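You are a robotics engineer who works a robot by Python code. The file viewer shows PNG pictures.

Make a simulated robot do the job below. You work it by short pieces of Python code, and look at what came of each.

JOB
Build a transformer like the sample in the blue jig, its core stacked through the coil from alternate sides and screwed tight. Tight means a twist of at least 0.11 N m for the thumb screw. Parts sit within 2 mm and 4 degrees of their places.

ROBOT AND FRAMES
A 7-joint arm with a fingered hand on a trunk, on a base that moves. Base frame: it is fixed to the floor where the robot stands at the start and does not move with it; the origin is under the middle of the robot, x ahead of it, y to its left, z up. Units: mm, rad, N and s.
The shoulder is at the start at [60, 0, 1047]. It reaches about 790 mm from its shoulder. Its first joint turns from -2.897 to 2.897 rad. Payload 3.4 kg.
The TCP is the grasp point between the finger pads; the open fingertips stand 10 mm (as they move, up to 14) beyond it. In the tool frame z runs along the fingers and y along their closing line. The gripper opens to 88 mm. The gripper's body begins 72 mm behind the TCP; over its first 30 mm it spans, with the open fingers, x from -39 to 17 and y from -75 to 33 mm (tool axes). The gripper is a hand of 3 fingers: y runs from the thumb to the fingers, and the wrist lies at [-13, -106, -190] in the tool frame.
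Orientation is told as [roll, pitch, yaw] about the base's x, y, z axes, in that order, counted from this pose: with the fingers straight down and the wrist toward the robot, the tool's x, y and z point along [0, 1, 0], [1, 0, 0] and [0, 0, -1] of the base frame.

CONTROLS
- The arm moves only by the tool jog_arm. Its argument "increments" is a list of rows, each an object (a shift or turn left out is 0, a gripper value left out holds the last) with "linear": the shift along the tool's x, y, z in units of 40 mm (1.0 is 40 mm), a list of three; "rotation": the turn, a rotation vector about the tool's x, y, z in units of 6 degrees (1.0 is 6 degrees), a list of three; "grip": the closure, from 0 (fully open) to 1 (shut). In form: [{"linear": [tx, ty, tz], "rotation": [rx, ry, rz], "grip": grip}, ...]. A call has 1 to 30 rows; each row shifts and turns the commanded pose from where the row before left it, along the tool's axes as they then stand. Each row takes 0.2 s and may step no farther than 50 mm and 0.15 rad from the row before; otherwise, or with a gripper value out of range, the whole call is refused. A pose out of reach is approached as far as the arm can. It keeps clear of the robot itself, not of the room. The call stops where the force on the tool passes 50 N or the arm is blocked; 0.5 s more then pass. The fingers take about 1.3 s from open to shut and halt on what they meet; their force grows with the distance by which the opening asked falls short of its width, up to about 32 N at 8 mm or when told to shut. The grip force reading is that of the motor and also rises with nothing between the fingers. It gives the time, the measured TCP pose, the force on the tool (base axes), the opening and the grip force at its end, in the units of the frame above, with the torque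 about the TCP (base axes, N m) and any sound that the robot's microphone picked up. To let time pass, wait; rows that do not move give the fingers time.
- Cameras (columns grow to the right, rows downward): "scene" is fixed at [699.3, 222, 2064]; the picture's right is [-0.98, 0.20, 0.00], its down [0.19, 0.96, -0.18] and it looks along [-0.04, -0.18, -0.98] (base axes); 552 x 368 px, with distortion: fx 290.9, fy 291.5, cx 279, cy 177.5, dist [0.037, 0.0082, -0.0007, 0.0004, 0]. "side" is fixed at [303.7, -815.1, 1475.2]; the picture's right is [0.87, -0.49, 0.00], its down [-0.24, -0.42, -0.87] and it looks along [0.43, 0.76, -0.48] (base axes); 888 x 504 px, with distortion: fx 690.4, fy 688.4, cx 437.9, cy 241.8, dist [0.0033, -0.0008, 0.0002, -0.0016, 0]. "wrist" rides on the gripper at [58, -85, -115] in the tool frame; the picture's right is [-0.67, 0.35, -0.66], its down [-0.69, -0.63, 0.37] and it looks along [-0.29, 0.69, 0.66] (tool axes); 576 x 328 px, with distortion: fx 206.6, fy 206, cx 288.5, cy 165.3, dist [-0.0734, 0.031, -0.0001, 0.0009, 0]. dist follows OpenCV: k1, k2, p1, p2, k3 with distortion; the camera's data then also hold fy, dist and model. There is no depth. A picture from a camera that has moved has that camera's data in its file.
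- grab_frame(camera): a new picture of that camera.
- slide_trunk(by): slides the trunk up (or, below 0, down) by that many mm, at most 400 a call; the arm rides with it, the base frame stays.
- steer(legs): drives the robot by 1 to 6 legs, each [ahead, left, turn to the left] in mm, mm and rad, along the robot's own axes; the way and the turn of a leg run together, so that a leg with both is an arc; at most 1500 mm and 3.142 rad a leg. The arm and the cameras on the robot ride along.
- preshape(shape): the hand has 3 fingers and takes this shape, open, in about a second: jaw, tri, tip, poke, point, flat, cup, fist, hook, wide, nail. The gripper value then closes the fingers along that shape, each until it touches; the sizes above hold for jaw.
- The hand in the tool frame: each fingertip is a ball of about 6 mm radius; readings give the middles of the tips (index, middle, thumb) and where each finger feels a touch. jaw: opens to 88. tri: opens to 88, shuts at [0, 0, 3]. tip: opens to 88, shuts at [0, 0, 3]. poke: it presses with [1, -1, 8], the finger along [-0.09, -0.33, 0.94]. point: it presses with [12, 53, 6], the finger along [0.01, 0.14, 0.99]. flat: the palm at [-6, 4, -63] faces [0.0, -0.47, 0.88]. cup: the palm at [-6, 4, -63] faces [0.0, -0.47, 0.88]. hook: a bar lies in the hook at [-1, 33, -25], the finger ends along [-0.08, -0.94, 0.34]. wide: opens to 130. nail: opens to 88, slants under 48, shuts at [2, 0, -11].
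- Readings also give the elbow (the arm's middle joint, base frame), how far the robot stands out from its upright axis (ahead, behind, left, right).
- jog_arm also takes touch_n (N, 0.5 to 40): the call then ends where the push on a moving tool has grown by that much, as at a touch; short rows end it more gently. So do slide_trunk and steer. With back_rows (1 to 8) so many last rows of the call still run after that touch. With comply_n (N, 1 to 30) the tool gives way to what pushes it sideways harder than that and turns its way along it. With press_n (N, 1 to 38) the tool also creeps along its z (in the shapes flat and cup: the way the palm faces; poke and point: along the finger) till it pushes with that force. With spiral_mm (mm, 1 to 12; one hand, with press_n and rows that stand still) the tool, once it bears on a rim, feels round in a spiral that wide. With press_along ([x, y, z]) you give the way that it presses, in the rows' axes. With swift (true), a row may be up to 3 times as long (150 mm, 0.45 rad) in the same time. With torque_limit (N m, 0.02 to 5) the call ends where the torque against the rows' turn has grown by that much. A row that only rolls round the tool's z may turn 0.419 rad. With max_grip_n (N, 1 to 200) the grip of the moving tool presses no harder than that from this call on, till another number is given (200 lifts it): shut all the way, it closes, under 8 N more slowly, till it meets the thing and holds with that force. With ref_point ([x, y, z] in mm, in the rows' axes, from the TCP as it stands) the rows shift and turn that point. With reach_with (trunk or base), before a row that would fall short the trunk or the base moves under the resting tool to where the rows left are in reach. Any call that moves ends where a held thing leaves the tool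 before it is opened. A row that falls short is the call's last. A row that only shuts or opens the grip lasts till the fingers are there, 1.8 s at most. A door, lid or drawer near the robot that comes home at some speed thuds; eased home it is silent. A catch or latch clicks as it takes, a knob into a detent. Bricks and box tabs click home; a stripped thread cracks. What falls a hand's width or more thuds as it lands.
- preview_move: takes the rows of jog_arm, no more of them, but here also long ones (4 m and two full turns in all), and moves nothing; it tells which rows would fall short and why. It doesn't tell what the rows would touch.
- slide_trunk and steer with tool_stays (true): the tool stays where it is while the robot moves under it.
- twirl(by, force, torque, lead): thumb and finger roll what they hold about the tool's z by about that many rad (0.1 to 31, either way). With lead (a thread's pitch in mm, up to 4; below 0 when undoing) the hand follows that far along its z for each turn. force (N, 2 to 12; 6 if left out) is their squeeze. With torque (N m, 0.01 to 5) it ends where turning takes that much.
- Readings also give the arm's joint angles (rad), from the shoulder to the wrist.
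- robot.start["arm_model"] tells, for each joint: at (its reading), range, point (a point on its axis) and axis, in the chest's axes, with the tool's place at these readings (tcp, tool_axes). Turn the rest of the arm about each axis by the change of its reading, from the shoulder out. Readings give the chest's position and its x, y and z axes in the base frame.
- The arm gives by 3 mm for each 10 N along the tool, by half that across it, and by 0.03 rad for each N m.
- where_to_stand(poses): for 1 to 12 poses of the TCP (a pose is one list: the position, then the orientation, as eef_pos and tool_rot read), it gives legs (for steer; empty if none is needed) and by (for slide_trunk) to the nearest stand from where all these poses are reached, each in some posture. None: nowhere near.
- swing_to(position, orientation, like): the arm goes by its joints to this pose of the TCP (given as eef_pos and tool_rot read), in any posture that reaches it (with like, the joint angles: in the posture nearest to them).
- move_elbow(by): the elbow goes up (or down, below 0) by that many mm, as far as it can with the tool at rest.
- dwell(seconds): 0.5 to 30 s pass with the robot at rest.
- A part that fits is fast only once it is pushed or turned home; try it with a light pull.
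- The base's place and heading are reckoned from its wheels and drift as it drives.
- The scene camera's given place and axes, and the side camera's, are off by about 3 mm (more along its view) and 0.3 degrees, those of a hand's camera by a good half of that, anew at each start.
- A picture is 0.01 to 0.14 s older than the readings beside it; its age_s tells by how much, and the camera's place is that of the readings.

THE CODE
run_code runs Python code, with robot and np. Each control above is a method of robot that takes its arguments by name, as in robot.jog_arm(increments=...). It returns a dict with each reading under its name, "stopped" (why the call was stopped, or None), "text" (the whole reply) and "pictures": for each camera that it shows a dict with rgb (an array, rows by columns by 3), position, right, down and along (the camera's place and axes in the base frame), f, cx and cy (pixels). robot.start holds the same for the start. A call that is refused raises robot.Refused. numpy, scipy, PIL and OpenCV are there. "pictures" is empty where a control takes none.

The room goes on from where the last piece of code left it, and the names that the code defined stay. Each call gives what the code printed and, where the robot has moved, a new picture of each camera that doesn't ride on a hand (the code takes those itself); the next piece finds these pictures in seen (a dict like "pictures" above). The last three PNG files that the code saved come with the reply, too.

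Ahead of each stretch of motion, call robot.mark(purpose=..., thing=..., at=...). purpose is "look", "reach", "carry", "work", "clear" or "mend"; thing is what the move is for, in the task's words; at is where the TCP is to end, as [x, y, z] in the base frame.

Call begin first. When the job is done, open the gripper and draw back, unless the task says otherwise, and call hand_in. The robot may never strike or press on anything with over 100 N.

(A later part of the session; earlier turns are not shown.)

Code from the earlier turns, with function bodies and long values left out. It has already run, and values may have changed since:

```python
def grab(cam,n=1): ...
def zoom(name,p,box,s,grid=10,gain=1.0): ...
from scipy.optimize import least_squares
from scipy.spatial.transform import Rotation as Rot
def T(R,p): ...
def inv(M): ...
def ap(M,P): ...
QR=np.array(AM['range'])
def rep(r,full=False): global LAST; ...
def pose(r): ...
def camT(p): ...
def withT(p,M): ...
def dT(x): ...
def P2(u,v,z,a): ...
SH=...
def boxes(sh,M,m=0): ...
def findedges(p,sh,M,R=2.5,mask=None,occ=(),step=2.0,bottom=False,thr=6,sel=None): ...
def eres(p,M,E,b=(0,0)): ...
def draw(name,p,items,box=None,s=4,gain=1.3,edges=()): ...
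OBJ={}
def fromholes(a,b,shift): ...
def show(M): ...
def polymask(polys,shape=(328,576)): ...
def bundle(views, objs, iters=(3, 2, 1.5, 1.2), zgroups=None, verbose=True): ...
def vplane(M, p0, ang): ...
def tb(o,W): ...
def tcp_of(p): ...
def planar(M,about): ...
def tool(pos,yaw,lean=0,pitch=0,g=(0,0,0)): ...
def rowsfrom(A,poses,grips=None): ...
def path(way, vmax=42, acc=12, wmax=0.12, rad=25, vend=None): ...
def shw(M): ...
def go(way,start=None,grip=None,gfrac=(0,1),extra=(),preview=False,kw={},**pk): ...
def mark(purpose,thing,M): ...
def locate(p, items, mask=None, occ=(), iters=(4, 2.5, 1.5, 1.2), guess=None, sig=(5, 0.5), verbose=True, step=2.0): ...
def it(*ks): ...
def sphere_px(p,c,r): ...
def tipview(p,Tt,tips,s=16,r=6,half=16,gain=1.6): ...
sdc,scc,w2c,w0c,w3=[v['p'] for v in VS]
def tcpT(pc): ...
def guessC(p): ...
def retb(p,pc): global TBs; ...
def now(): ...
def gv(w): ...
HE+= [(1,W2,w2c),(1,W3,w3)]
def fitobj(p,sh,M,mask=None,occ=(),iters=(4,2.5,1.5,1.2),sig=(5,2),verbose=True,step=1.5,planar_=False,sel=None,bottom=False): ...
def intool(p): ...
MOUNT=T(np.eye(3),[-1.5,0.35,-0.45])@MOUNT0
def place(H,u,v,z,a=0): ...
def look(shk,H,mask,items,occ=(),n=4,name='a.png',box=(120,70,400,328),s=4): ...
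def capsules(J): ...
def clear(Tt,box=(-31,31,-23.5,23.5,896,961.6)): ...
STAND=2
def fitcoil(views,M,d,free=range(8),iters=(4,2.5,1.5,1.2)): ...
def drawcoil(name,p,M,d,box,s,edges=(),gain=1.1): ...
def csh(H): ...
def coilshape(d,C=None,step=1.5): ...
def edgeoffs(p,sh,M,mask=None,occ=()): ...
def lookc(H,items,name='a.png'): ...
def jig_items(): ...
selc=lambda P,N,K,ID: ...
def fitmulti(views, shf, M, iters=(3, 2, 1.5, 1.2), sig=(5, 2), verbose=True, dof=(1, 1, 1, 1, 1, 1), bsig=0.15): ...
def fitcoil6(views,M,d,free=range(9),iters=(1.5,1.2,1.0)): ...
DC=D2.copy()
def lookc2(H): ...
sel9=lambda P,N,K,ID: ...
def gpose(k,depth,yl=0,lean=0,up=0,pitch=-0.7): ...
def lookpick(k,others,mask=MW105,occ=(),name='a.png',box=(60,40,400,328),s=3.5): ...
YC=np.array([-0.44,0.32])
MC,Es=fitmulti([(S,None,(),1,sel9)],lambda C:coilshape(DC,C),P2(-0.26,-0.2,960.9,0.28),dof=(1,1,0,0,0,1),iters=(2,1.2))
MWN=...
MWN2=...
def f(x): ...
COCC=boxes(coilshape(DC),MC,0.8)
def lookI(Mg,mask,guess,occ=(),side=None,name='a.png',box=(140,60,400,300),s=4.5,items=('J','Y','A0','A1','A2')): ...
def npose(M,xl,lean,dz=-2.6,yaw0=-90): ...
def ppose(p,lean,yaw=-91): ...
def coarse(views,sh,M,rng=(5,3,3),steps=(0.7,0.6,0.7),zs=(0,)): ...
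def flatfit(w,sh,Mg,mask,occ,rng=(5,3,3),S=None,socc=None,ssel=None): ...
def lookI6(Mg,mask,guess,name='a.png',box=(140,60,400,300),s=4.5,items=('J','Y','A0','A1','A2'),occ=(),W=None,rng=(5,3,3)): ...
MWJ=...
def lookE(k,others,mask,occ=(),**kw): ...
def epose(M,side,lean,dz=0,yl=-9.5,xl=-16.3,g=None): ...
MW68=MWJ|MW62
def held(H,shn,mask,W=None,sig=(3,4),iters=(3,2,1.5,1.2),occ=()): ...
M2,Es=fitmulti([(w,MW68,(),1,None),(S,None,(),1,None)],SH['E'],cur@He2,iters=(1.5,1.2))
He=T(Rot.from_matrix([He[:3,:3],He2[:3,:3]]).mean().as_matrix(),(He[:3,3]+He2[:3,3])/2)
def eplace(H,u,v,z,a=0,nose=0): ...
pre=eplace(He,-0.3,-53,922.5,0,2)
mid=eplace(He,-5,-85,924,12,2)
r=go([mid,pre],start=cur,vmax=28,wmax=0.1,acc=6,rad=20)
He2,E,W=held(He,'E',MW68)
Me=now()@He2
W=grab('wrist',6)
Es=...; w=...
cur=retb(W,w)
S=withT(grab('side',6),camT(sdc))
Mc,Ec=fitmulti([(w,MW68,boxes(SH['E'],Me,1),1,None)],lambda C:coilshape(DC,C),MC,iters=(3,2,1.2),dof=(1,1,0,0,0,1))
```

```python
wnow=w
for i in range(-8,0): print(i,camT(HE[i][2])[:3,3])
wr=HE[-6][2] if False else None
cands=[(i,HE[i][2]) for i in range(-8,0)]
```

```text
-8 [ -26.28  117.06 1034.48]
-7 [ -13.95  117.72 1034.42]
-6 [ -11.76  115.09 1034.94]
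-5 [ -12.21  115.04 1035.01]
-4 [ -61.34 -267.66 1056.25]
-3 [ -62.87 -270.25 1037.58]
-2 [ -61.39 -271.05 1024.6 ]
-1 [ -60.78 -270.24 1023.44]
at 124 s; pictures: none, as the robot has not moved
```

```python
PK=[(T(np.eye(3),[0,0,910]),(-48,48,-40,-23.7,-5,0)),(T(np.eye(3),[0,0,910]),(-48,48,24.3,40,-5,6)),(T(np.eye(3),[0,0,910]),(-48,-32.4,-40,40,-5,0)),(T(np.eye(3),[0,0,910]),(31.6,48,-40,40,-5,0))]
views=[(wnow,MW68,PK+boxes(SH['E'],cur@He2,1),1,sel9),(HE[-5][2],MWN2|MWN,PK,1,sel9),(HE[-6][2],MWN2,PK,1,sel9),(HE[-4][2],MWJ,PK,1,sel9),(HE[-1][2],MW68,PK,0.7,sel9)]
def fitcoilN(views,M,d,free=(0,1,3,6),iters=(2,1.5,1.2,1.0),dof=(1,1,1,1,1,1)):
    d=np.array(d,float); d0=d.copy(); M0=M.copy(); free=list(free); dof=np.array(dof,float)
    for R in iters:
        Es=[];IDX=[]
        for p,mask,occ,wt,sel in views:
            C=ap(inv(M),p['position']); sh=coilshape(d,C); E=findedges(p,sh,M,R,mask,occ,sel=sel)
            P=sh['samp'][0]; idx=np.array([np.argmin(np.abs(P-q).sum(1)) for q in E['P']]); Es.append(E); IDX.append((C,idx))
        def mk(x):
            dd=d.copy(); dd[free]+=x[6:6+len(free)]; return M@dT(x[:6]*dof*[1,1,1,1e-2,1e-2,1e-2]),dd
        nb=6+len(free)
        def f(x):
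            Mn,dd=mk(x); out=[]
            for i,(v,E,(C,idx)) in enumerate(zip(views,Es,IDX)):
                E2=dict(E); E2['P']=coilshape(dd,C)['samp'][0][idx]; out.append(eres(v[0],Mn,E2,x[nb+2*i:nb+2*i+2])*E['w']*v[3]/0.25)
            D=inv(M0)@Mn
            return np.concatenate(out+[D[:3,3]/3,Rot.from_matrix(D[:3,:3]).as_rotvec()/0.03,(dd-d0)/0.5,x[nb:]/0.1,x[:6]*1e-3])
        s=least_squares(f,np.zeros(nb+2*len(views)),loss='soft_l1',max_nfev=12); M,d=mk(s.x)
    return M,d,Es
M3,d3,Es3=fitcoilN(views,MC,DC,free=(0,1,3,4,6,7)); print(show(M3),d3)
M4,d4,Es4=fitcoilN(views[1:3],M3,d3,free=(3,),dof=(1,1,0,0,0,1)); print(show(M4),d4)
M5,d5,Es5=fitcoilN(views[3:],M3,d3,free=(3,),dof=(1,1,0,0,0,1)); print(show(M5),d5)
M6,d6,Es6=fitcoilN(views[:1],M3,d3,free=(3,),dof=(1,1,0,0,0,1)); print(show(M6),d6)
drawcoil('a.png',views[2][0],M3,d3,(190,50,340,200),7,edges=[Es3[2]])
drawcoil('b.png',views[3][0],M3,d3,(295,65,385,145),11,edges=[Es3[3]])
```

```text
[ -0.77  -0.41 960.78   0.65  -0.41  -0.07] [30.42 23.49 64.78 16.21 12.95 50.81 15.89 -0.05  1.89]
[ -0.75  -0.52 960.78   0.65  -0.41  -0.15] [30.42 23.49 64.78 16.1  12.95 50.81 15.89 -0.05  1.89]
[ -0.61  -0.81 960.78   0.65  -0.41  -0.68] [30.42 23.49 64.78 16.3  12.95 50.81 15.89 -0.05  1.89]
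[ -0.86  -0.39 960.78   0.65  -0.41   0.05] [30.42 23.49 64.78 16.21 12.95 50.81 15.89 -0.05  1.89]
at 124 s; pictures: a.png, b.png
```

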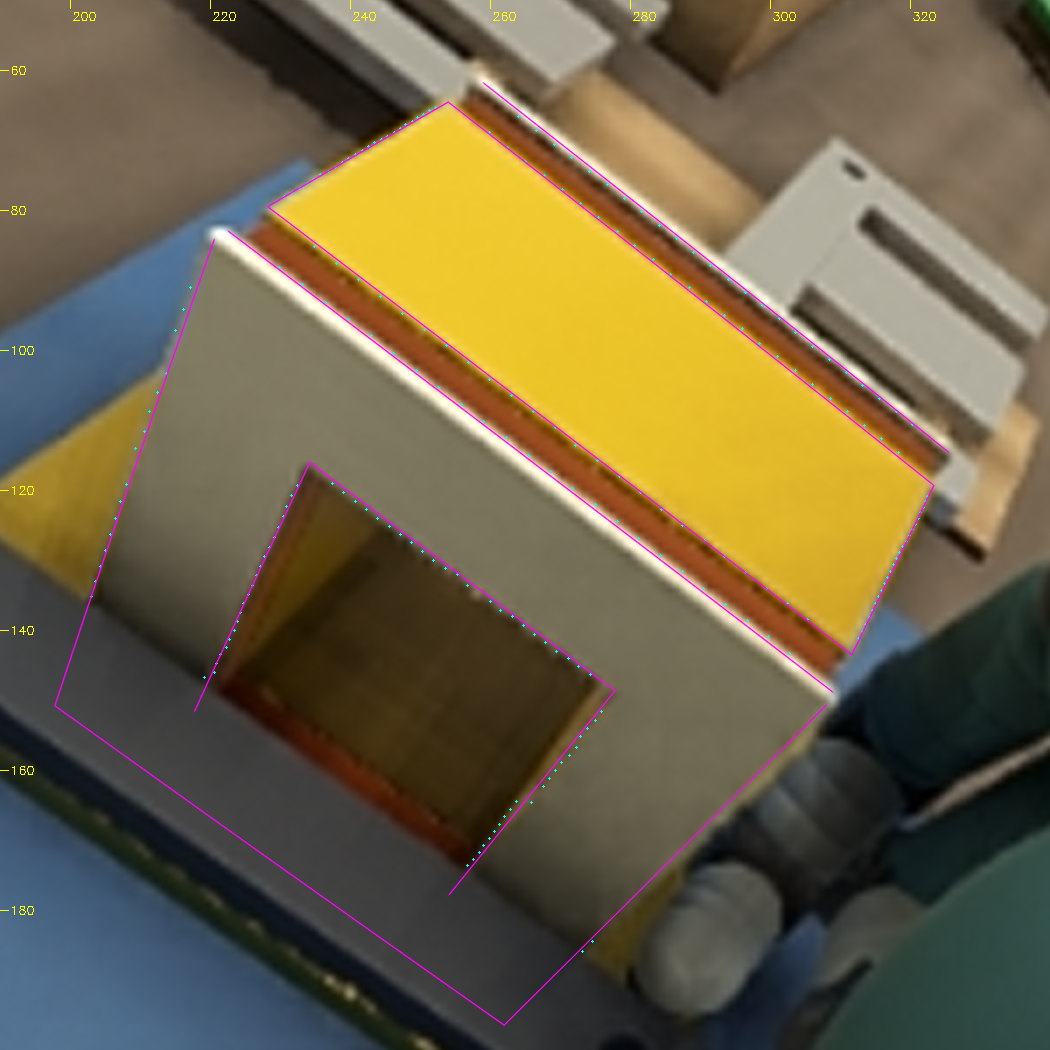

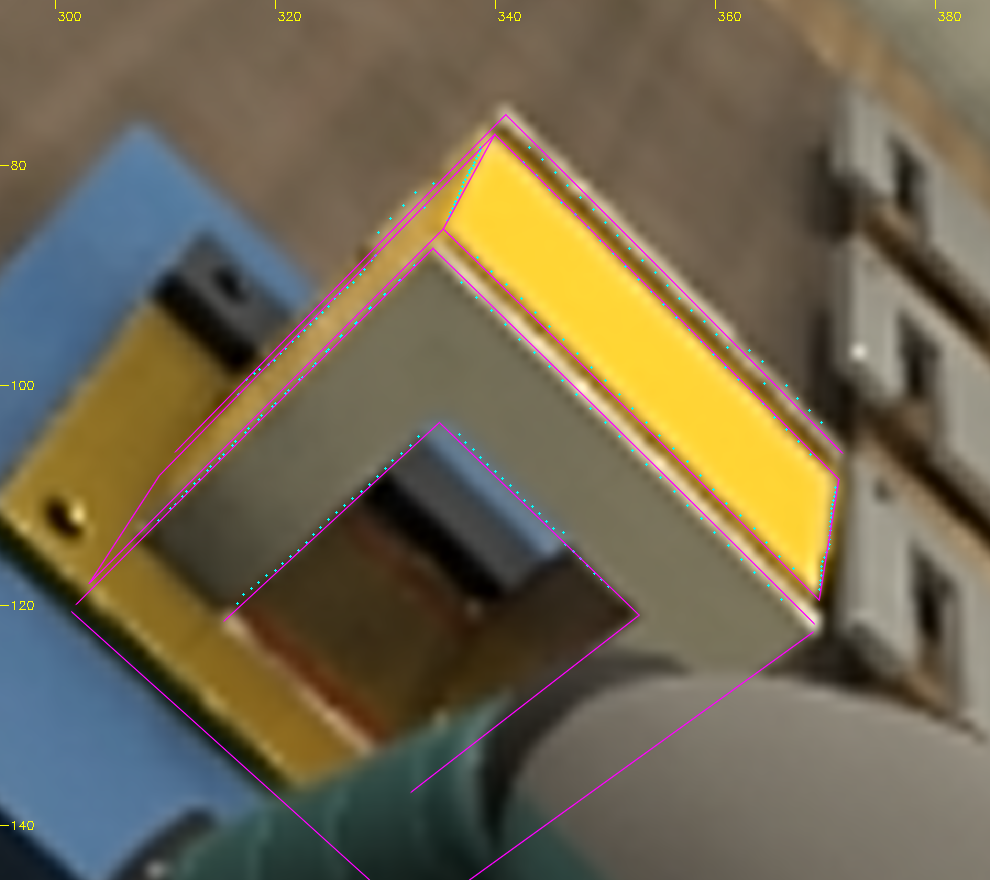

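```python
MC=M3; DC=d3; MCz=P2(-0.5,0.0,960.8,0)
def lookheld(H,shn,mask,guess,items,occ=(),name='a.png',box=(100,50,340,290),s=4.5,side=None):
    W=grab('wrist',5); Mg=guess@H; sh=SH[shn]
    H2,E=fitobj(intool(W),sh,H,mask,sig=(2,3),iters=(2.5,1.5,1.2),occ=[(inv(guess)@M,b) for M,b in COCC],verbose=False)
    w,Es=locate(W,it(*items),mask,occ=COCC+boxes(sh,guess@H2,2)+list(occ),guess=guess@MOUNT,sig=(3,0.5),iters=(4,2.5,1.5,1.2)); c=retb(W,w); HE.append((STAND,W,w))
    print('tcp',shw(c),'part',show(c@H2),'slip',show(inv(H)@H2))
    if name: draw(name,w,[(sh,c@H2)]+it(*items),box,s,edges=Es+[E])
    return c,H2,w
He=He2
tg=eplace(He,-0.4,-49.5,921.3,0,2.7)
r=go([tg],start=cur,acc=1.5,extra=[{}])
IOC=boxes(SH['I'],OBJ['I5'][1],-0.5)
cur,He2,w=lookheld(He,'E',MW68,tg,('J','Y','I5','I4','I3','I2'),occ=IOC)
```

```text
t 124.9 pos [731.2, -3.3, 920.4] rot [0.133, -0.009, 0.369] F [-0.6, 0.2, -1.7] M [-0.01, 0.03, -0.03] w 58.4 gf 14.3 stop None
   touch [[5.3, 32.7, 4.0], [-9.9, 32.6, 2.7], [0.6, -30.6, 3.1]]
   joints allow a turn about the tool's z of [0.349, -3.316]
  now [-17.52 -57.75 922.34   7.61  -0.48  -0.57] err [-0.32  0.28  0.58] q [-1.   -0.49 -1.6   2.33  0.02  0.33 -0.68] tips [[5.2, 36.1, 3.2], [-10.0, 35.7, 4.3], [0.5, -35.5, 3.5]]
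locate n 614 mad 0.131 bias [-0.08 -0.13] dpos [0.3  0.29 0.01] drot [ 0.21 -0.08 -0.33]
tcp [-16.97 -57.78 921.74   7.66  -0.52  -0.48] part [ -0.21 -49.44 921.49   2.34  -0.08  -0.43] slip [-0.09 -0.07  0.17 -0.57 -0.01 -0.1 ]
at 125 s; pictures: scene, side, a.png
```

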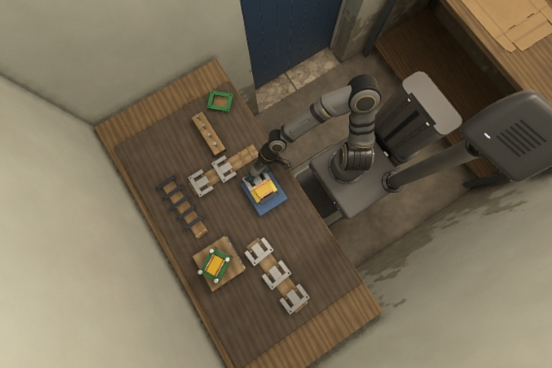

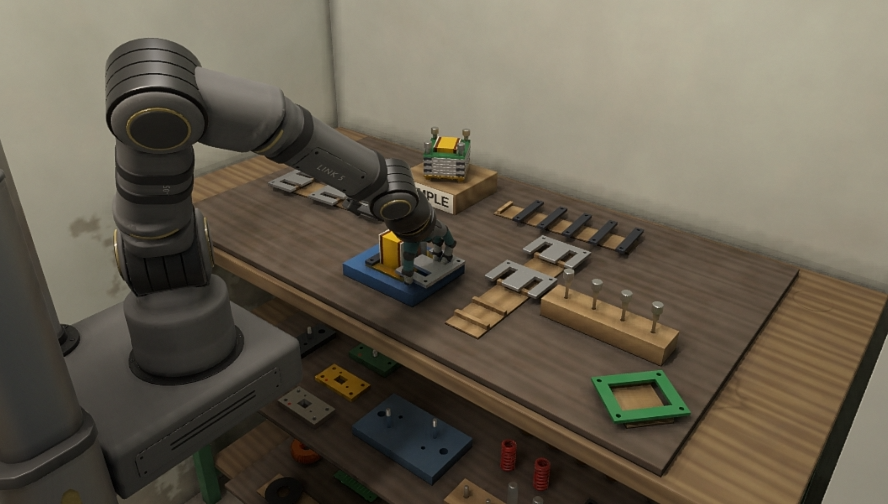

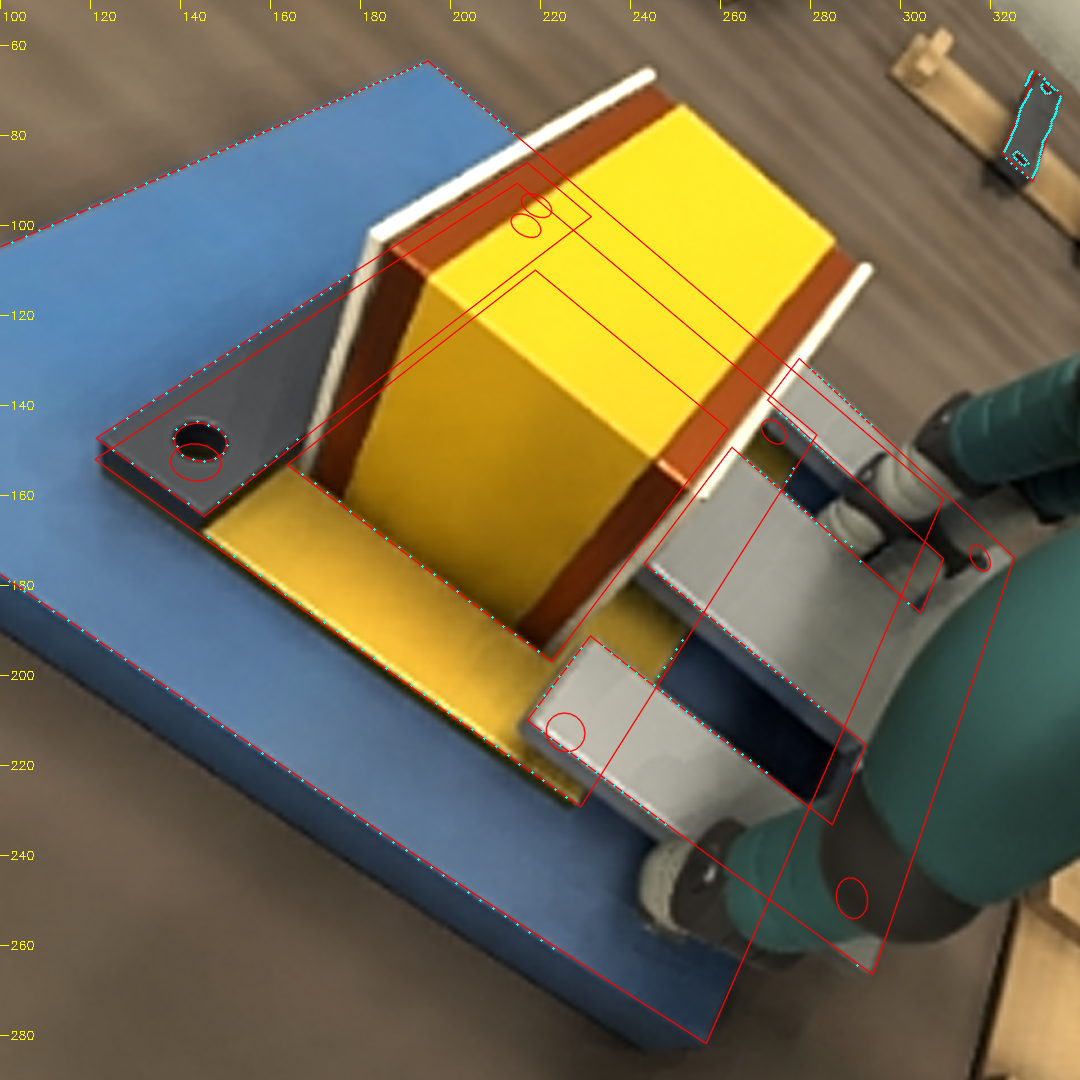

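```python
print(QR.T)
He=T(Rot.from_matrix([He[:3,:3],He2[:3,:3]]).mean().as_matrix(),(He[:3,3]+He2[:3,3])/2)
t1=eplace(He,-0.55,-48.5,921.3,0,2.6); t2=eplace(He,-0.45,-27.2,920.3,0,2.8)
ps=[t1]+path([t1,t2],vmax=4,acc=1.5)
rows=rowsfrom(cur,ps)+[{}]
print(robot.preview_move(increments=rows)['text'])
mark('carry','E plate',t2)
r=robot.jog_arm(increments=rows,touch_n=2.5); rep(r)
cur,He2,w=lookheld(He,'E',MW68,now(),('J','Y','I5','I4','I3','I2'),occ=IOC)
```

```text
[[-2.86 -1.47 -2.57  0.03 -2.86 -2.01 -3.  ]
 [ 2.86  2.06  2.57  2.57  2.86  2.01  3.  ]]
every row is in reach
fingertips at the last pose, as now bent (base frame): [[754.0, 35.0, 917.0], [759.0, 21.0, 915.0], [690.0, 4.0, 916.0]]
t 127.1 pos [722.3, 16.0, 919.1] rot [0.133, -0.01, 0.378] F [1.0, -0.8, -2.0] M [-0.01, 0.03, -0.02] w 58.4 gf 13.8 stop None
   touch [[4.9, 33.6, 3.7], [-8.1, 33.3, 4.0], [0.5, -31.1, 2.9]]
   joints allow a turn about the tool's z of [0.349, -3.316]
locate n 606 mad 0.114 bias [-0.06 -0.15] dpos [-0.59 -0.53 -1.14] drot [-0.13 -0.12 -0.02]
tcp [-16.89 -35.6  920.07   7.63  -0.47   0.01] part [ -0.53 -26.36 920.04   3.96   0.48   0.75] slip [-0.37  0.72  0.29  1.36  0.54  0.61]
at 127 s; pictures: scene, side, a.png
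```

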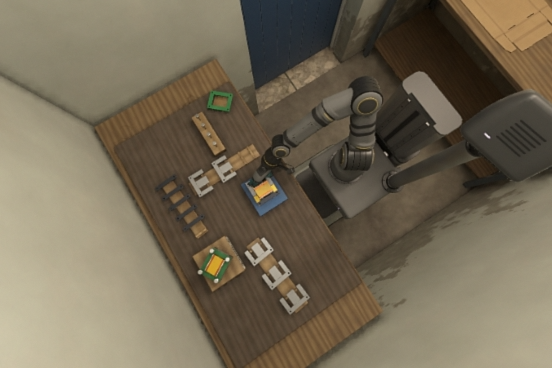

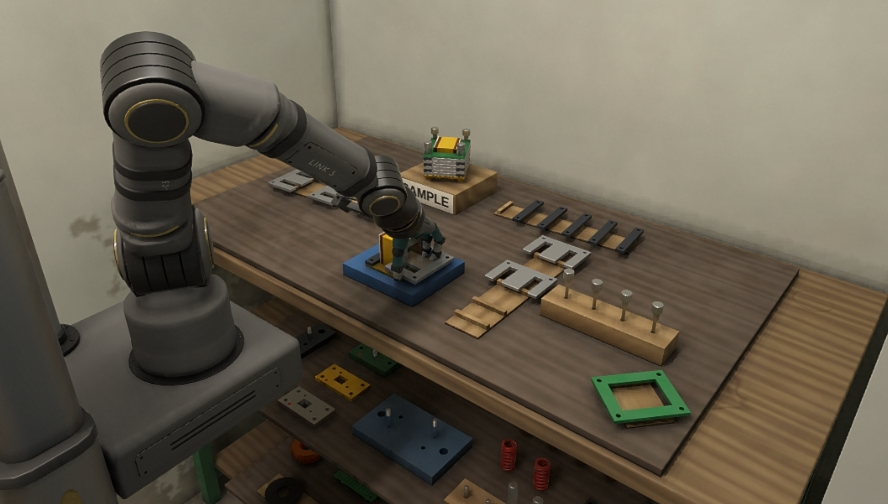

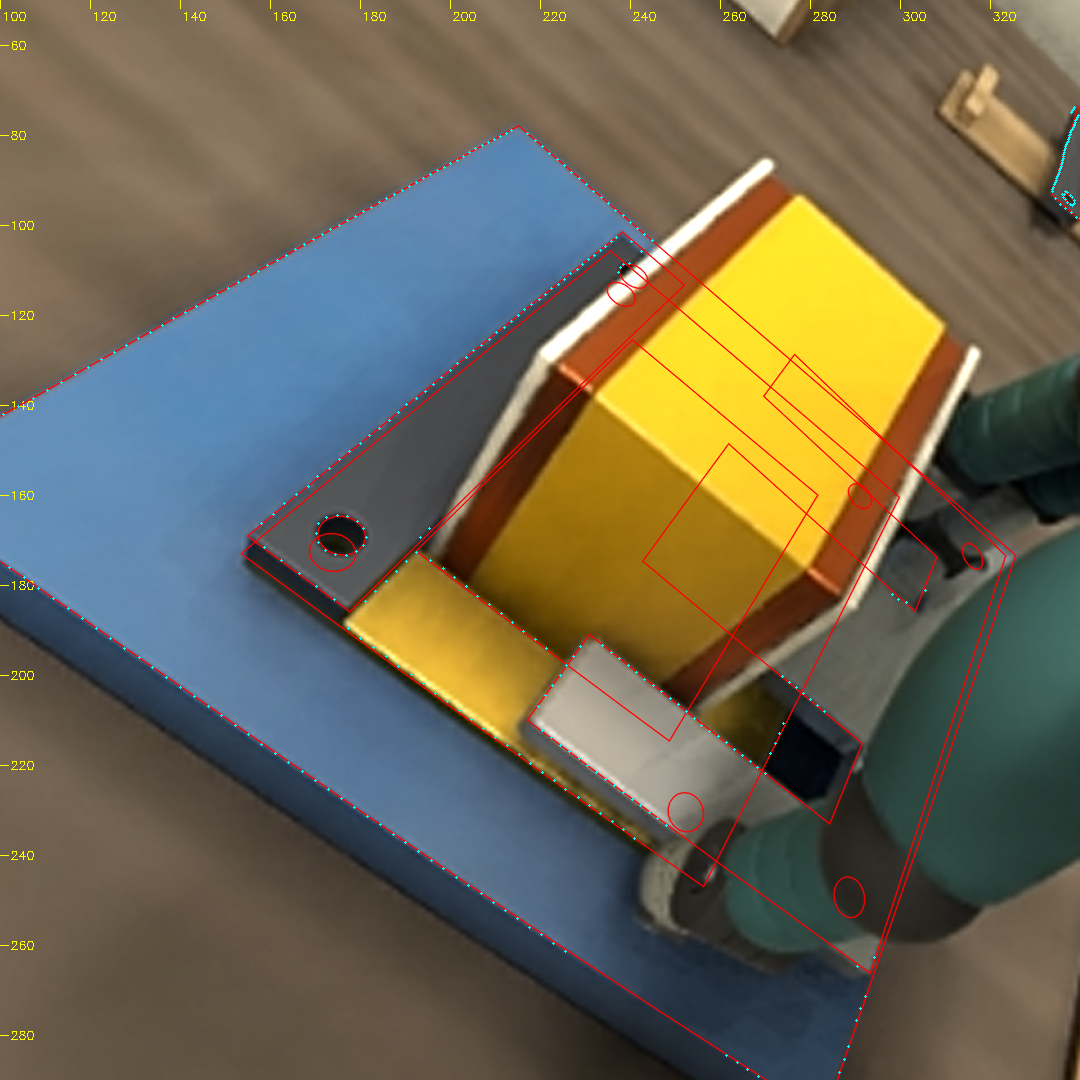

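```python
def shift(M,d): M=M.copy(); M[:3,3]+=d; return M
def coilnow(w,occ=()):
    M,E=fitmulti([(w,MW68,PK+list(occ),1,sel9)],lambda C:coilshape(DC,C),MC,iters=(3,2,1.2),dof=(1,1,0,0,0,1),verbose=False); print('coil',show(M)); return M
coilnow(w,boxes(SH['E'],cur@He,1))
ps=[shift(cur,[0,0.6*i,-0.35*i]) for i in (1,2,3)]
r=robot.jog_arm(increments=rowsfrom(cur,ps)+[{},{}],touch_n=1.5); rep(r)
cur,He2,w=lookheld(He,'E',MW68,ps[-1],('J','Y','I5','I4','I3','I2'),occ=IOC,box=(200,100,340,270),s=6)
coilnow(w,boxes(SH['E'],cur@He,1)); print(show(cur@He))
```

```text
coil [ -0.89  -0.23 960.78   0.65  -0.42   0.29]
t 128.3 pos [721.9, 17.0, 919.9] rot [0.134, -0.009, 0.376] F [0.5, -1.7, -3.0] M [-0.02, 0.03, -0.02] w 58.4 gf 13.9 stop stopped in row 4: the force on the tool changed by as much as was asked; the commanded pose now lies on the row's line, as far along as the tool got
   touch [[4.8, 32.8, 4.1], [-8.4, 33.7, 4.7], [0.2, -31.7, 3.2]]
   joints allow a turn about the tool's z of [0.349, -3.316]
   stopped in row 4 the force on the tool changed by as much as was asked; the commanded pose now lies on the row's line, as far along as the tool got
locate n 599 mad 0.102 bias [-0.07 -0.15] dpos [-0.44 -1.23  1.51] drot [-0.06  0.07 -0.03]
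tcp [-17.5  -35.18 920.46   7.57  -0.4   -0.02] part [ -1.24 -25.92 920.51   4.29   0.88   0.72] slip [-0.47  0.75  0.39  1.75  0.86  0.6 ]
coil [ -0.74  -0.25 960.78   0.65  -0.42   0.28]
[ -0.77 -26.66 920.09   2.54   0.04   0.08]
at 128 s; pictures: scene, side, a.png
```

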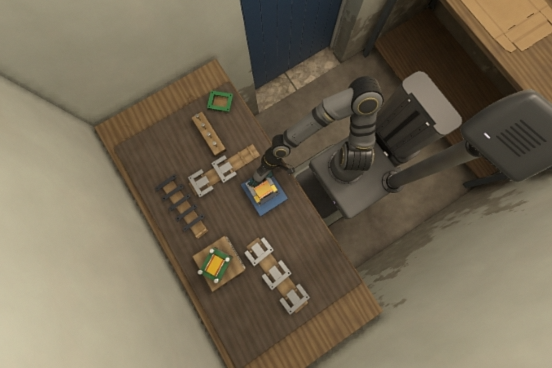

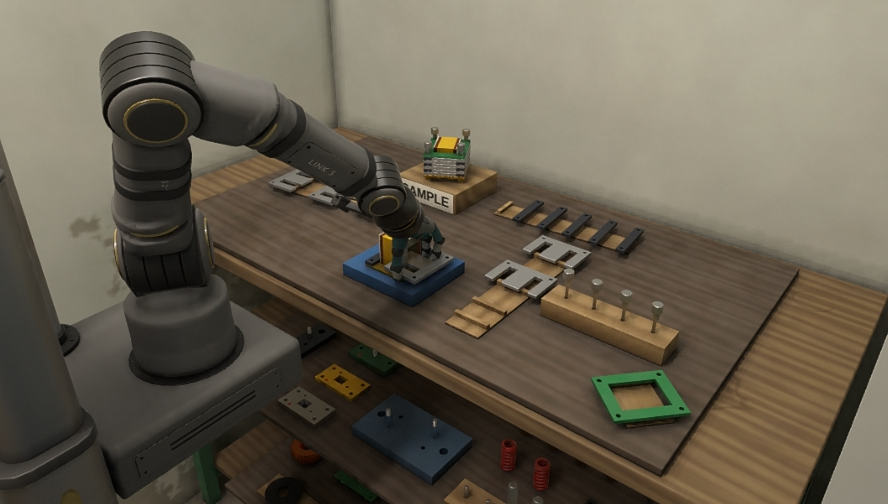

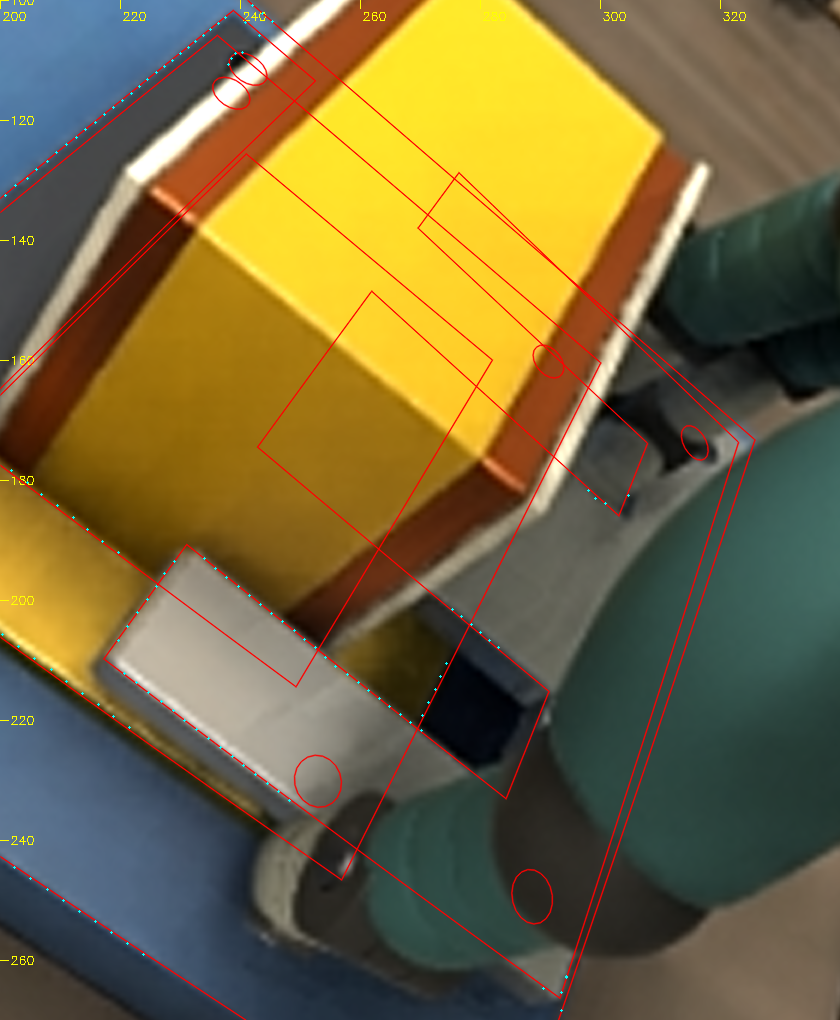

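```python
up=shift(cur,[0,-0.2,13]); mark('clear','E plate',up)
rows=[{'grip':1-68/88},{},{}]+rowsfrom(cur,path([cur,up],acc=3))
r=robot.jog_arm(increments=rows); rep(r)
def lookflat(shn,Mg,mask,guess,items,occ=(),name='a.png',box=(100,50,340,290),s=4.5,rng=(3,3,2),useS=True,socc=()):
    W=grab('wrist',5); sh=SH[shn]
    w,Es=locate(W,it(*items),mask,occ=COCC+boxes(sh,Mg,2.5)+list(occ),guess=guess@MOUNT,sig=(3,0.5),iters=(4,2.5,1.5,1.2)); c=retb(W,w); HE.append((STAND,W,w)); print('tcp',shw(c))
    S=withT(grab('side',6),camT(sdc)) if useS else None
    M,E=flatfit(w,sh,Mg,mask,COCC,rng,S=S,socc=COCC+list(socc))
    if name:
        draw(name,w,[(sh,M)]+it(*items),box,s,gain=1.3,edges=Es+E[:1])
        if useS: draw('b.png',S,[(sh,M)],(355,215,475,300),9,edges=E[1:])
    return c,M,w
cur,Me,w=lookflat('E',P2(-0.6,-26.5,916,0),MW68,up,('J','Y','I5','I4','I3','I2'),occ=IOC)
```

```text
t 130.7 pos [723.0, 16.5, 932.8] rot [0.134, -0.011, 0.378] F [0.4, -0.6, -0.5] M [0.0, -0.02, -0.01] w 68.7 gf 0.1 stop None
   joints allow a turn about the tool's z of [0.349, -3.316]
locate n 576 mad 0.11 bias [-0.06 -0.16] dpos [ 0.23 -0.22 -0.23] drot [ 0.05 -0.12  0.07]
tcp [-16.96 -35.4  933.39   7.62  -0.52   0.05]
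fitmulti [(77, 0.125), (249, 0.091)] bias [-0.05  0.07  0.04  0.03]
flat [ -1.06 -26.34 916.     0.     0.    -0.48] | 6dof [ -1.07 -26.33 915.95  -0.11   0.21  -0.42]
at 131 s; pictures: scene, side, a.png, b.png
```

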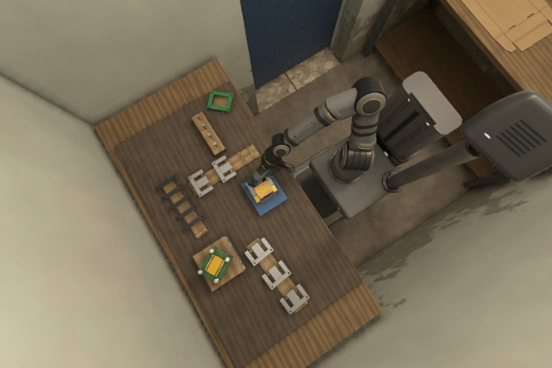

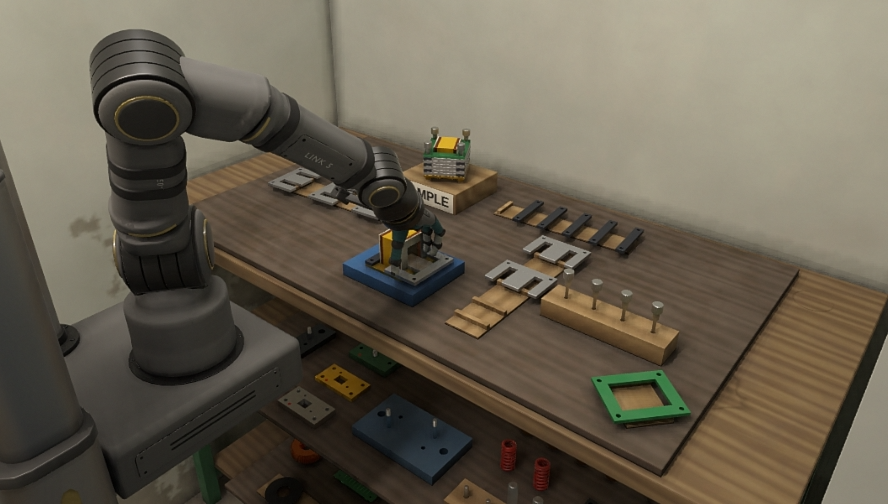

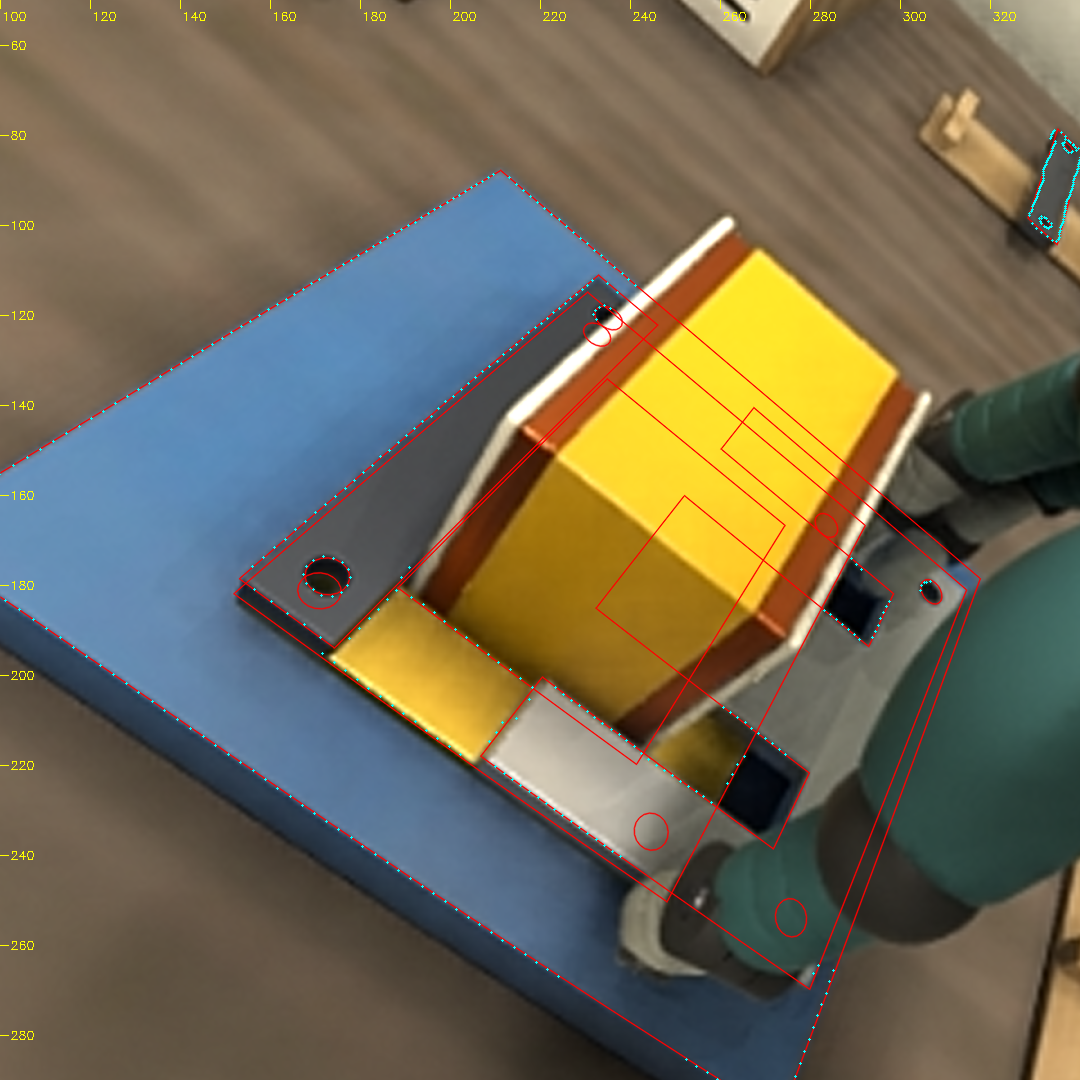

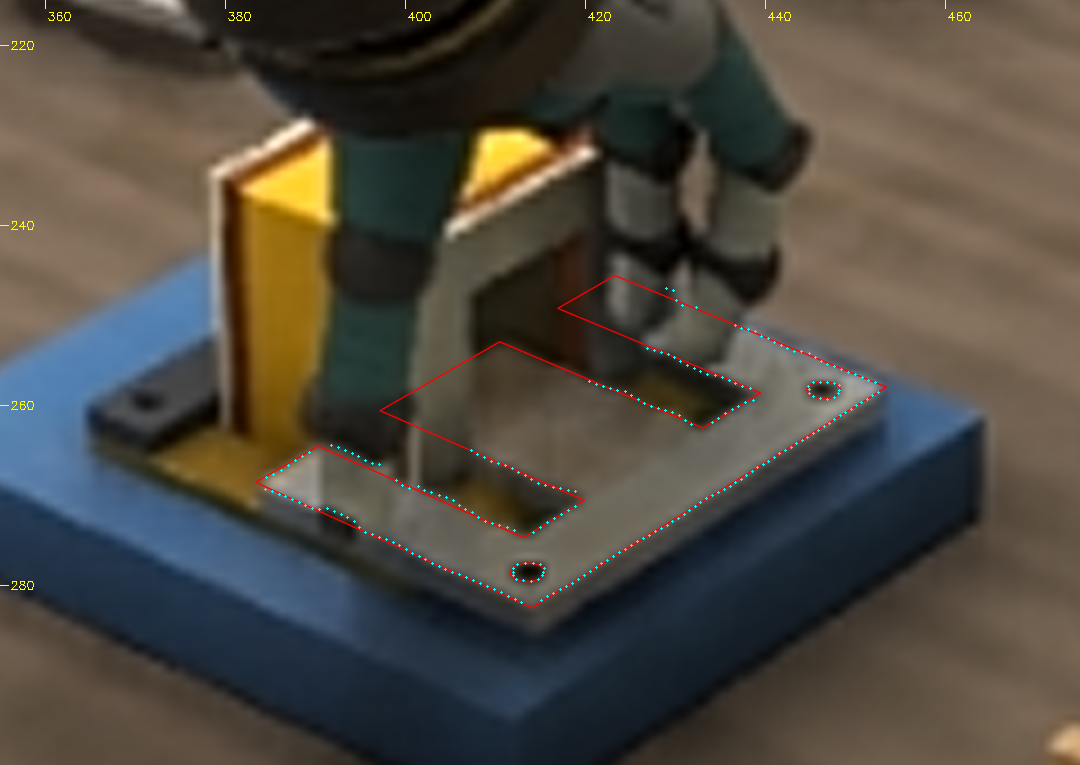

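```python
PUA=np.array([9.2,0,3.4])
def pushpose(u,vE,ztop,side,yaw=0,dz=-2,yoff=-2.8,g=None,lean=0):
    # vE: v of the E's origin when the tips touch its back
    g=PUA if g is None else g
    return tool([u,vE-40*side,ztop+dz],yaw+yoff,lean,0,g)
b1=pushpose(-1.1,-26.3-4,916,1,-0.4,dz=12); b2=pushpose(-1.1,-26.3-4,916,1,-0.4); b3=pushpose(-0.5,-2.7,916,1,0)
mark('work','E plate',pushpose(-0.44,0.32,916,1))
ps=path([cur,b1,b2],vmax=20,acc=6,rad=6,vend=3)+path([b2,b3],vmax=4,acc=2)
rows=rowsfrom(cur,ps,[1-50/88]*len(ps))+[{}]; print(len(rows))
r=robot.jog_arm(increments=rows); rep(r); print(r['fingertips'])
MW50=MW68|MWN
cur,Me,w=lookflat('E',P2(-0.6,-2.7,916,0),MW50,b3,('J','Y','I5','I4','I3','I2'),occ=IOC)
```

```text
18
t 134.6 pos [743.7, 7.2, 916.2] rot [0.001, -0.001, 0.329] F [0.6, -0.9, 0.7] M [-0.04, -0.02, 0.0] w 50.4 gf 0.1 stop None
   touch [[10.6, 31.2, 2.6], None, None]
   joints allow a turn about the tool's z of [0.175, -3.316]
[[4.8, 31.1, 3.9], [-8.9, 31.2, 4.1], [-0.6, -31.5, 3.0]]
locate n 584 mad 0.111 bias [-0.06 -0.16] dpos [ 0.42 -0.32  0.22] drot [-0.01  0.06  0.07]
tcp [ -0.58 -52.14 917.54  -0.02   0.06  -2.73]
fitmulti [(108, 0.055), (175, 0.124)] bias [-0.29 -0.15  0.06  0.11]
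flat [ -0.6   -3.23 916.     0.     0.     1.26] | 6dof [ -0.49  -3.26 915.94  -0.12  -0.32   1.21]
at 135 s; pictures: scene, side, a.png, b.png
```

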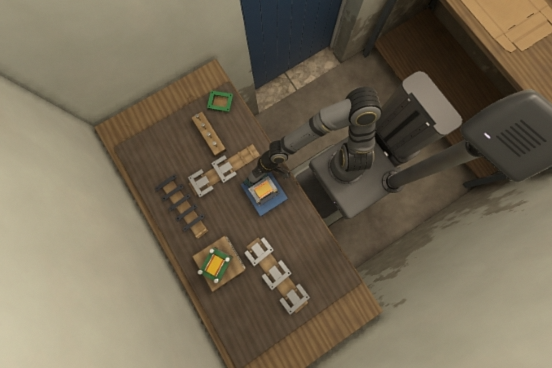

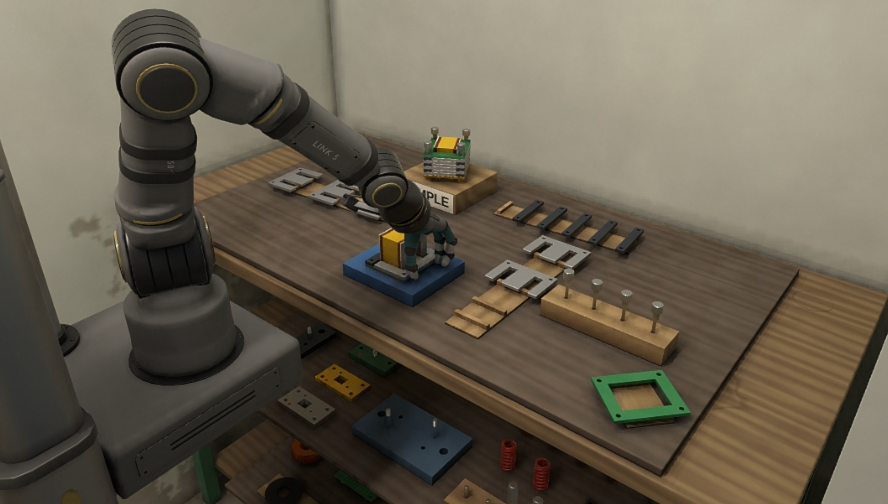

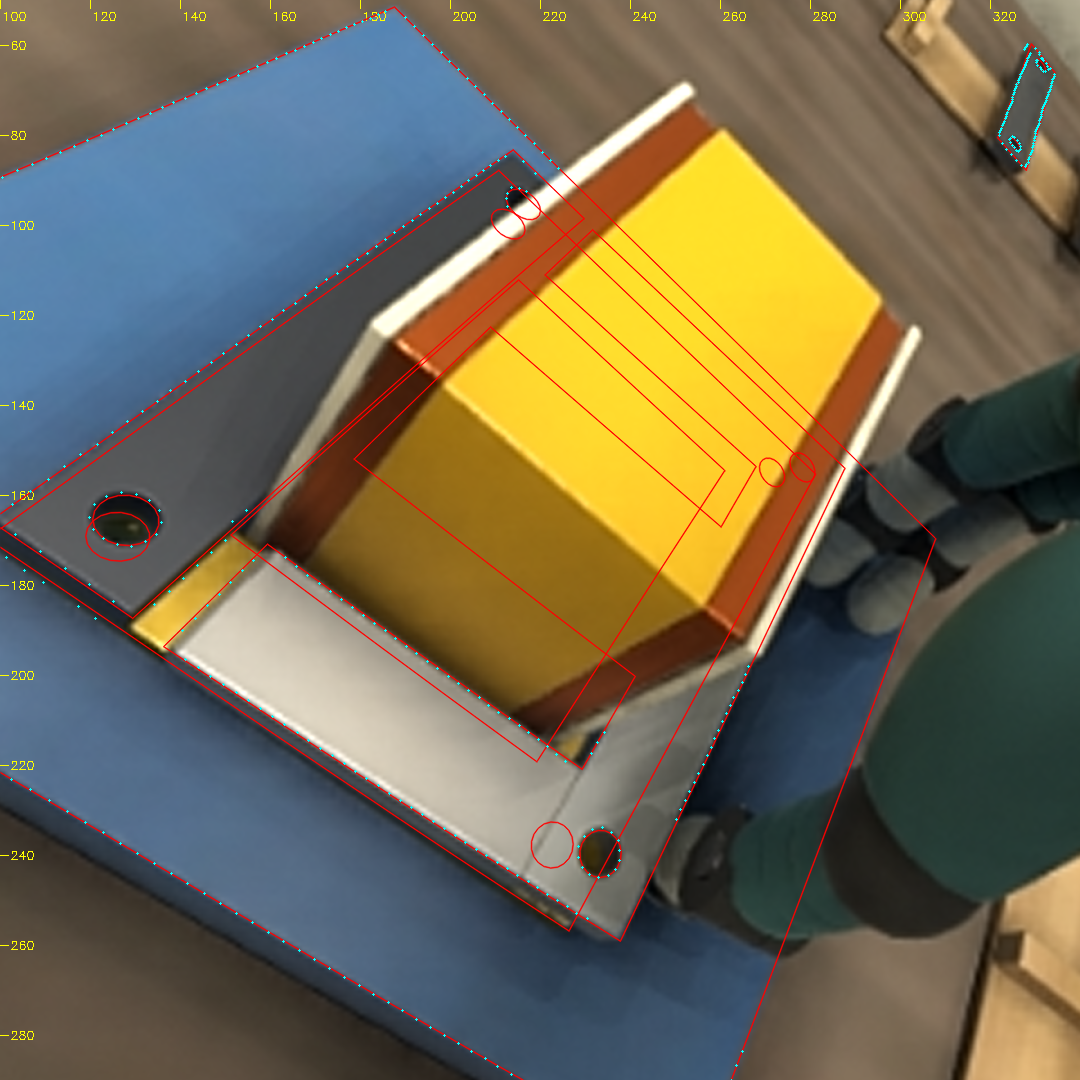

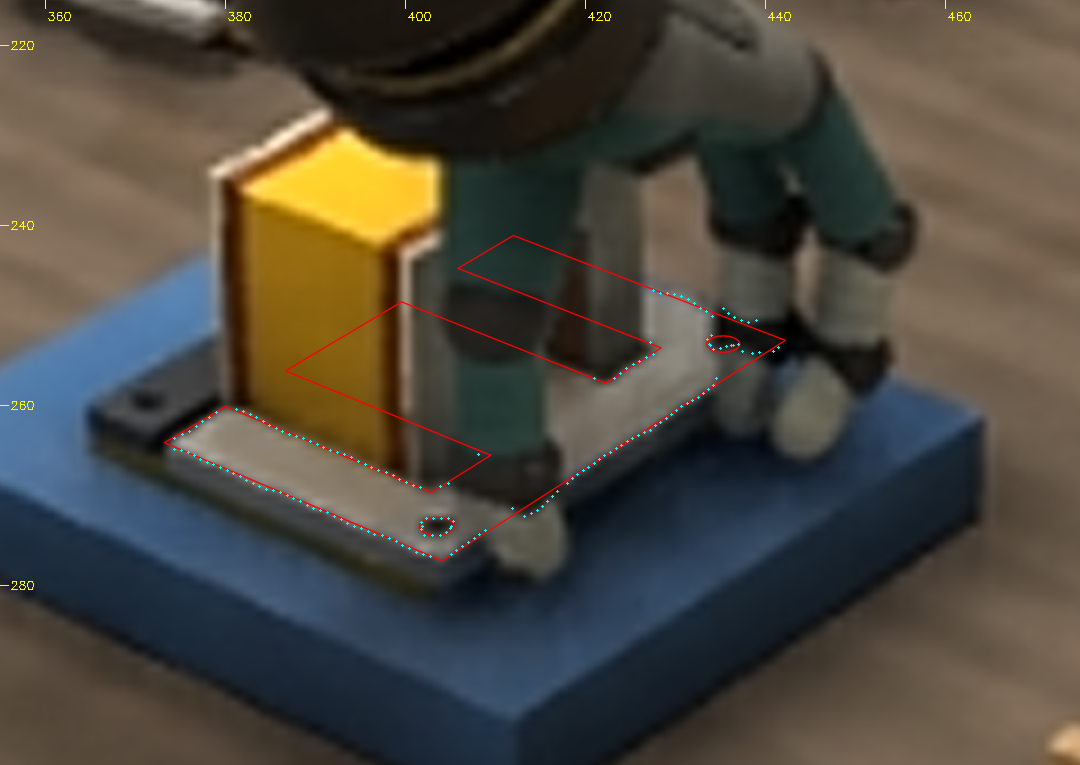

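```python
PUA=np.array([8.9,0,3.4])
print(ap(cur,PUA), ap(Me,[0,-40,0]))
def finishE(cur,Me,side,tgt,g,extra=0):
    # move the hand as the plate has to move
    D=tgt@inv(Me); t=D@cur; t[1,3]+=extra*side; return t
tg=finishE(cur,Me,1,P2(YC[0],YC[1],916,0),PUA,-0.1); print(shw(tg))
m=finishE(cur,Me,1,P2(YC[0],-1.8,916,0),PUA)
r=robot.jog_arm(increments=rowsfrom(cur,[m]+path([m,tg],acc=0.8))+[{}]); rep(r)
cur,Me,w=lookflat('E',P2(-0.44,0.3,916,0),MW50,tg,('J','Y','I4','I3','I2'),occ=IOC+boxes(SH['I'],OBJ['I5'][1],1),rng=(1.5,1.5,1.5))
Mi,E=flatfit(w,SH['I'],OBJ['I5'][1],MW50,COCC,(1.5,1.5,1))
```

```text
[ -0.16 -43.25 914.14] [  0.29 -43.22 916.  ]
[ -1.51 -48.67 917.54  -0.02   0.06  -4.  ]
t 135.8 pos [741.7, 9.0, 916.5] rot [0.001, -0.001, 0.305] F [0.2, -0.7, -0.7] M [0.01, -0.01, 0.0] w 49.3 gf 0.0 stop None
   touch [None, None, [5.7, -32.3, 2.0]]
   joints allow a turn about the tool's z of [0.175, -3.491]
locate n 512 mad 0.088 bias [-0.1 -0.1] dpos [-0.3  -0.22 -0.14] drot [-0.06 -0.01 -0.16]
tcp [ -1.95 -49.23 917.49  -0.07   0.04  -4.15]
fitmulti [(101, 0.109), (167, 0.112)] bias [-0.18 -0.05  0.05  0.02]
flat [ -0.78  -0.2  916.     0.     0.     0.25] | 6dof [ -0.62  -0.25 915.58  -0.73  -0.02   0.03]
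fitmulti [(106, 0.159)] bias [-0.2  -0.21]
flat [ -0.4   32.24 916.     0.     0.     0.06] | 6dof [ -1.33  31.8  917.83   0.16   1.57   0.37]
at 136 s; pictures: scene, side, a.png, b.png
```

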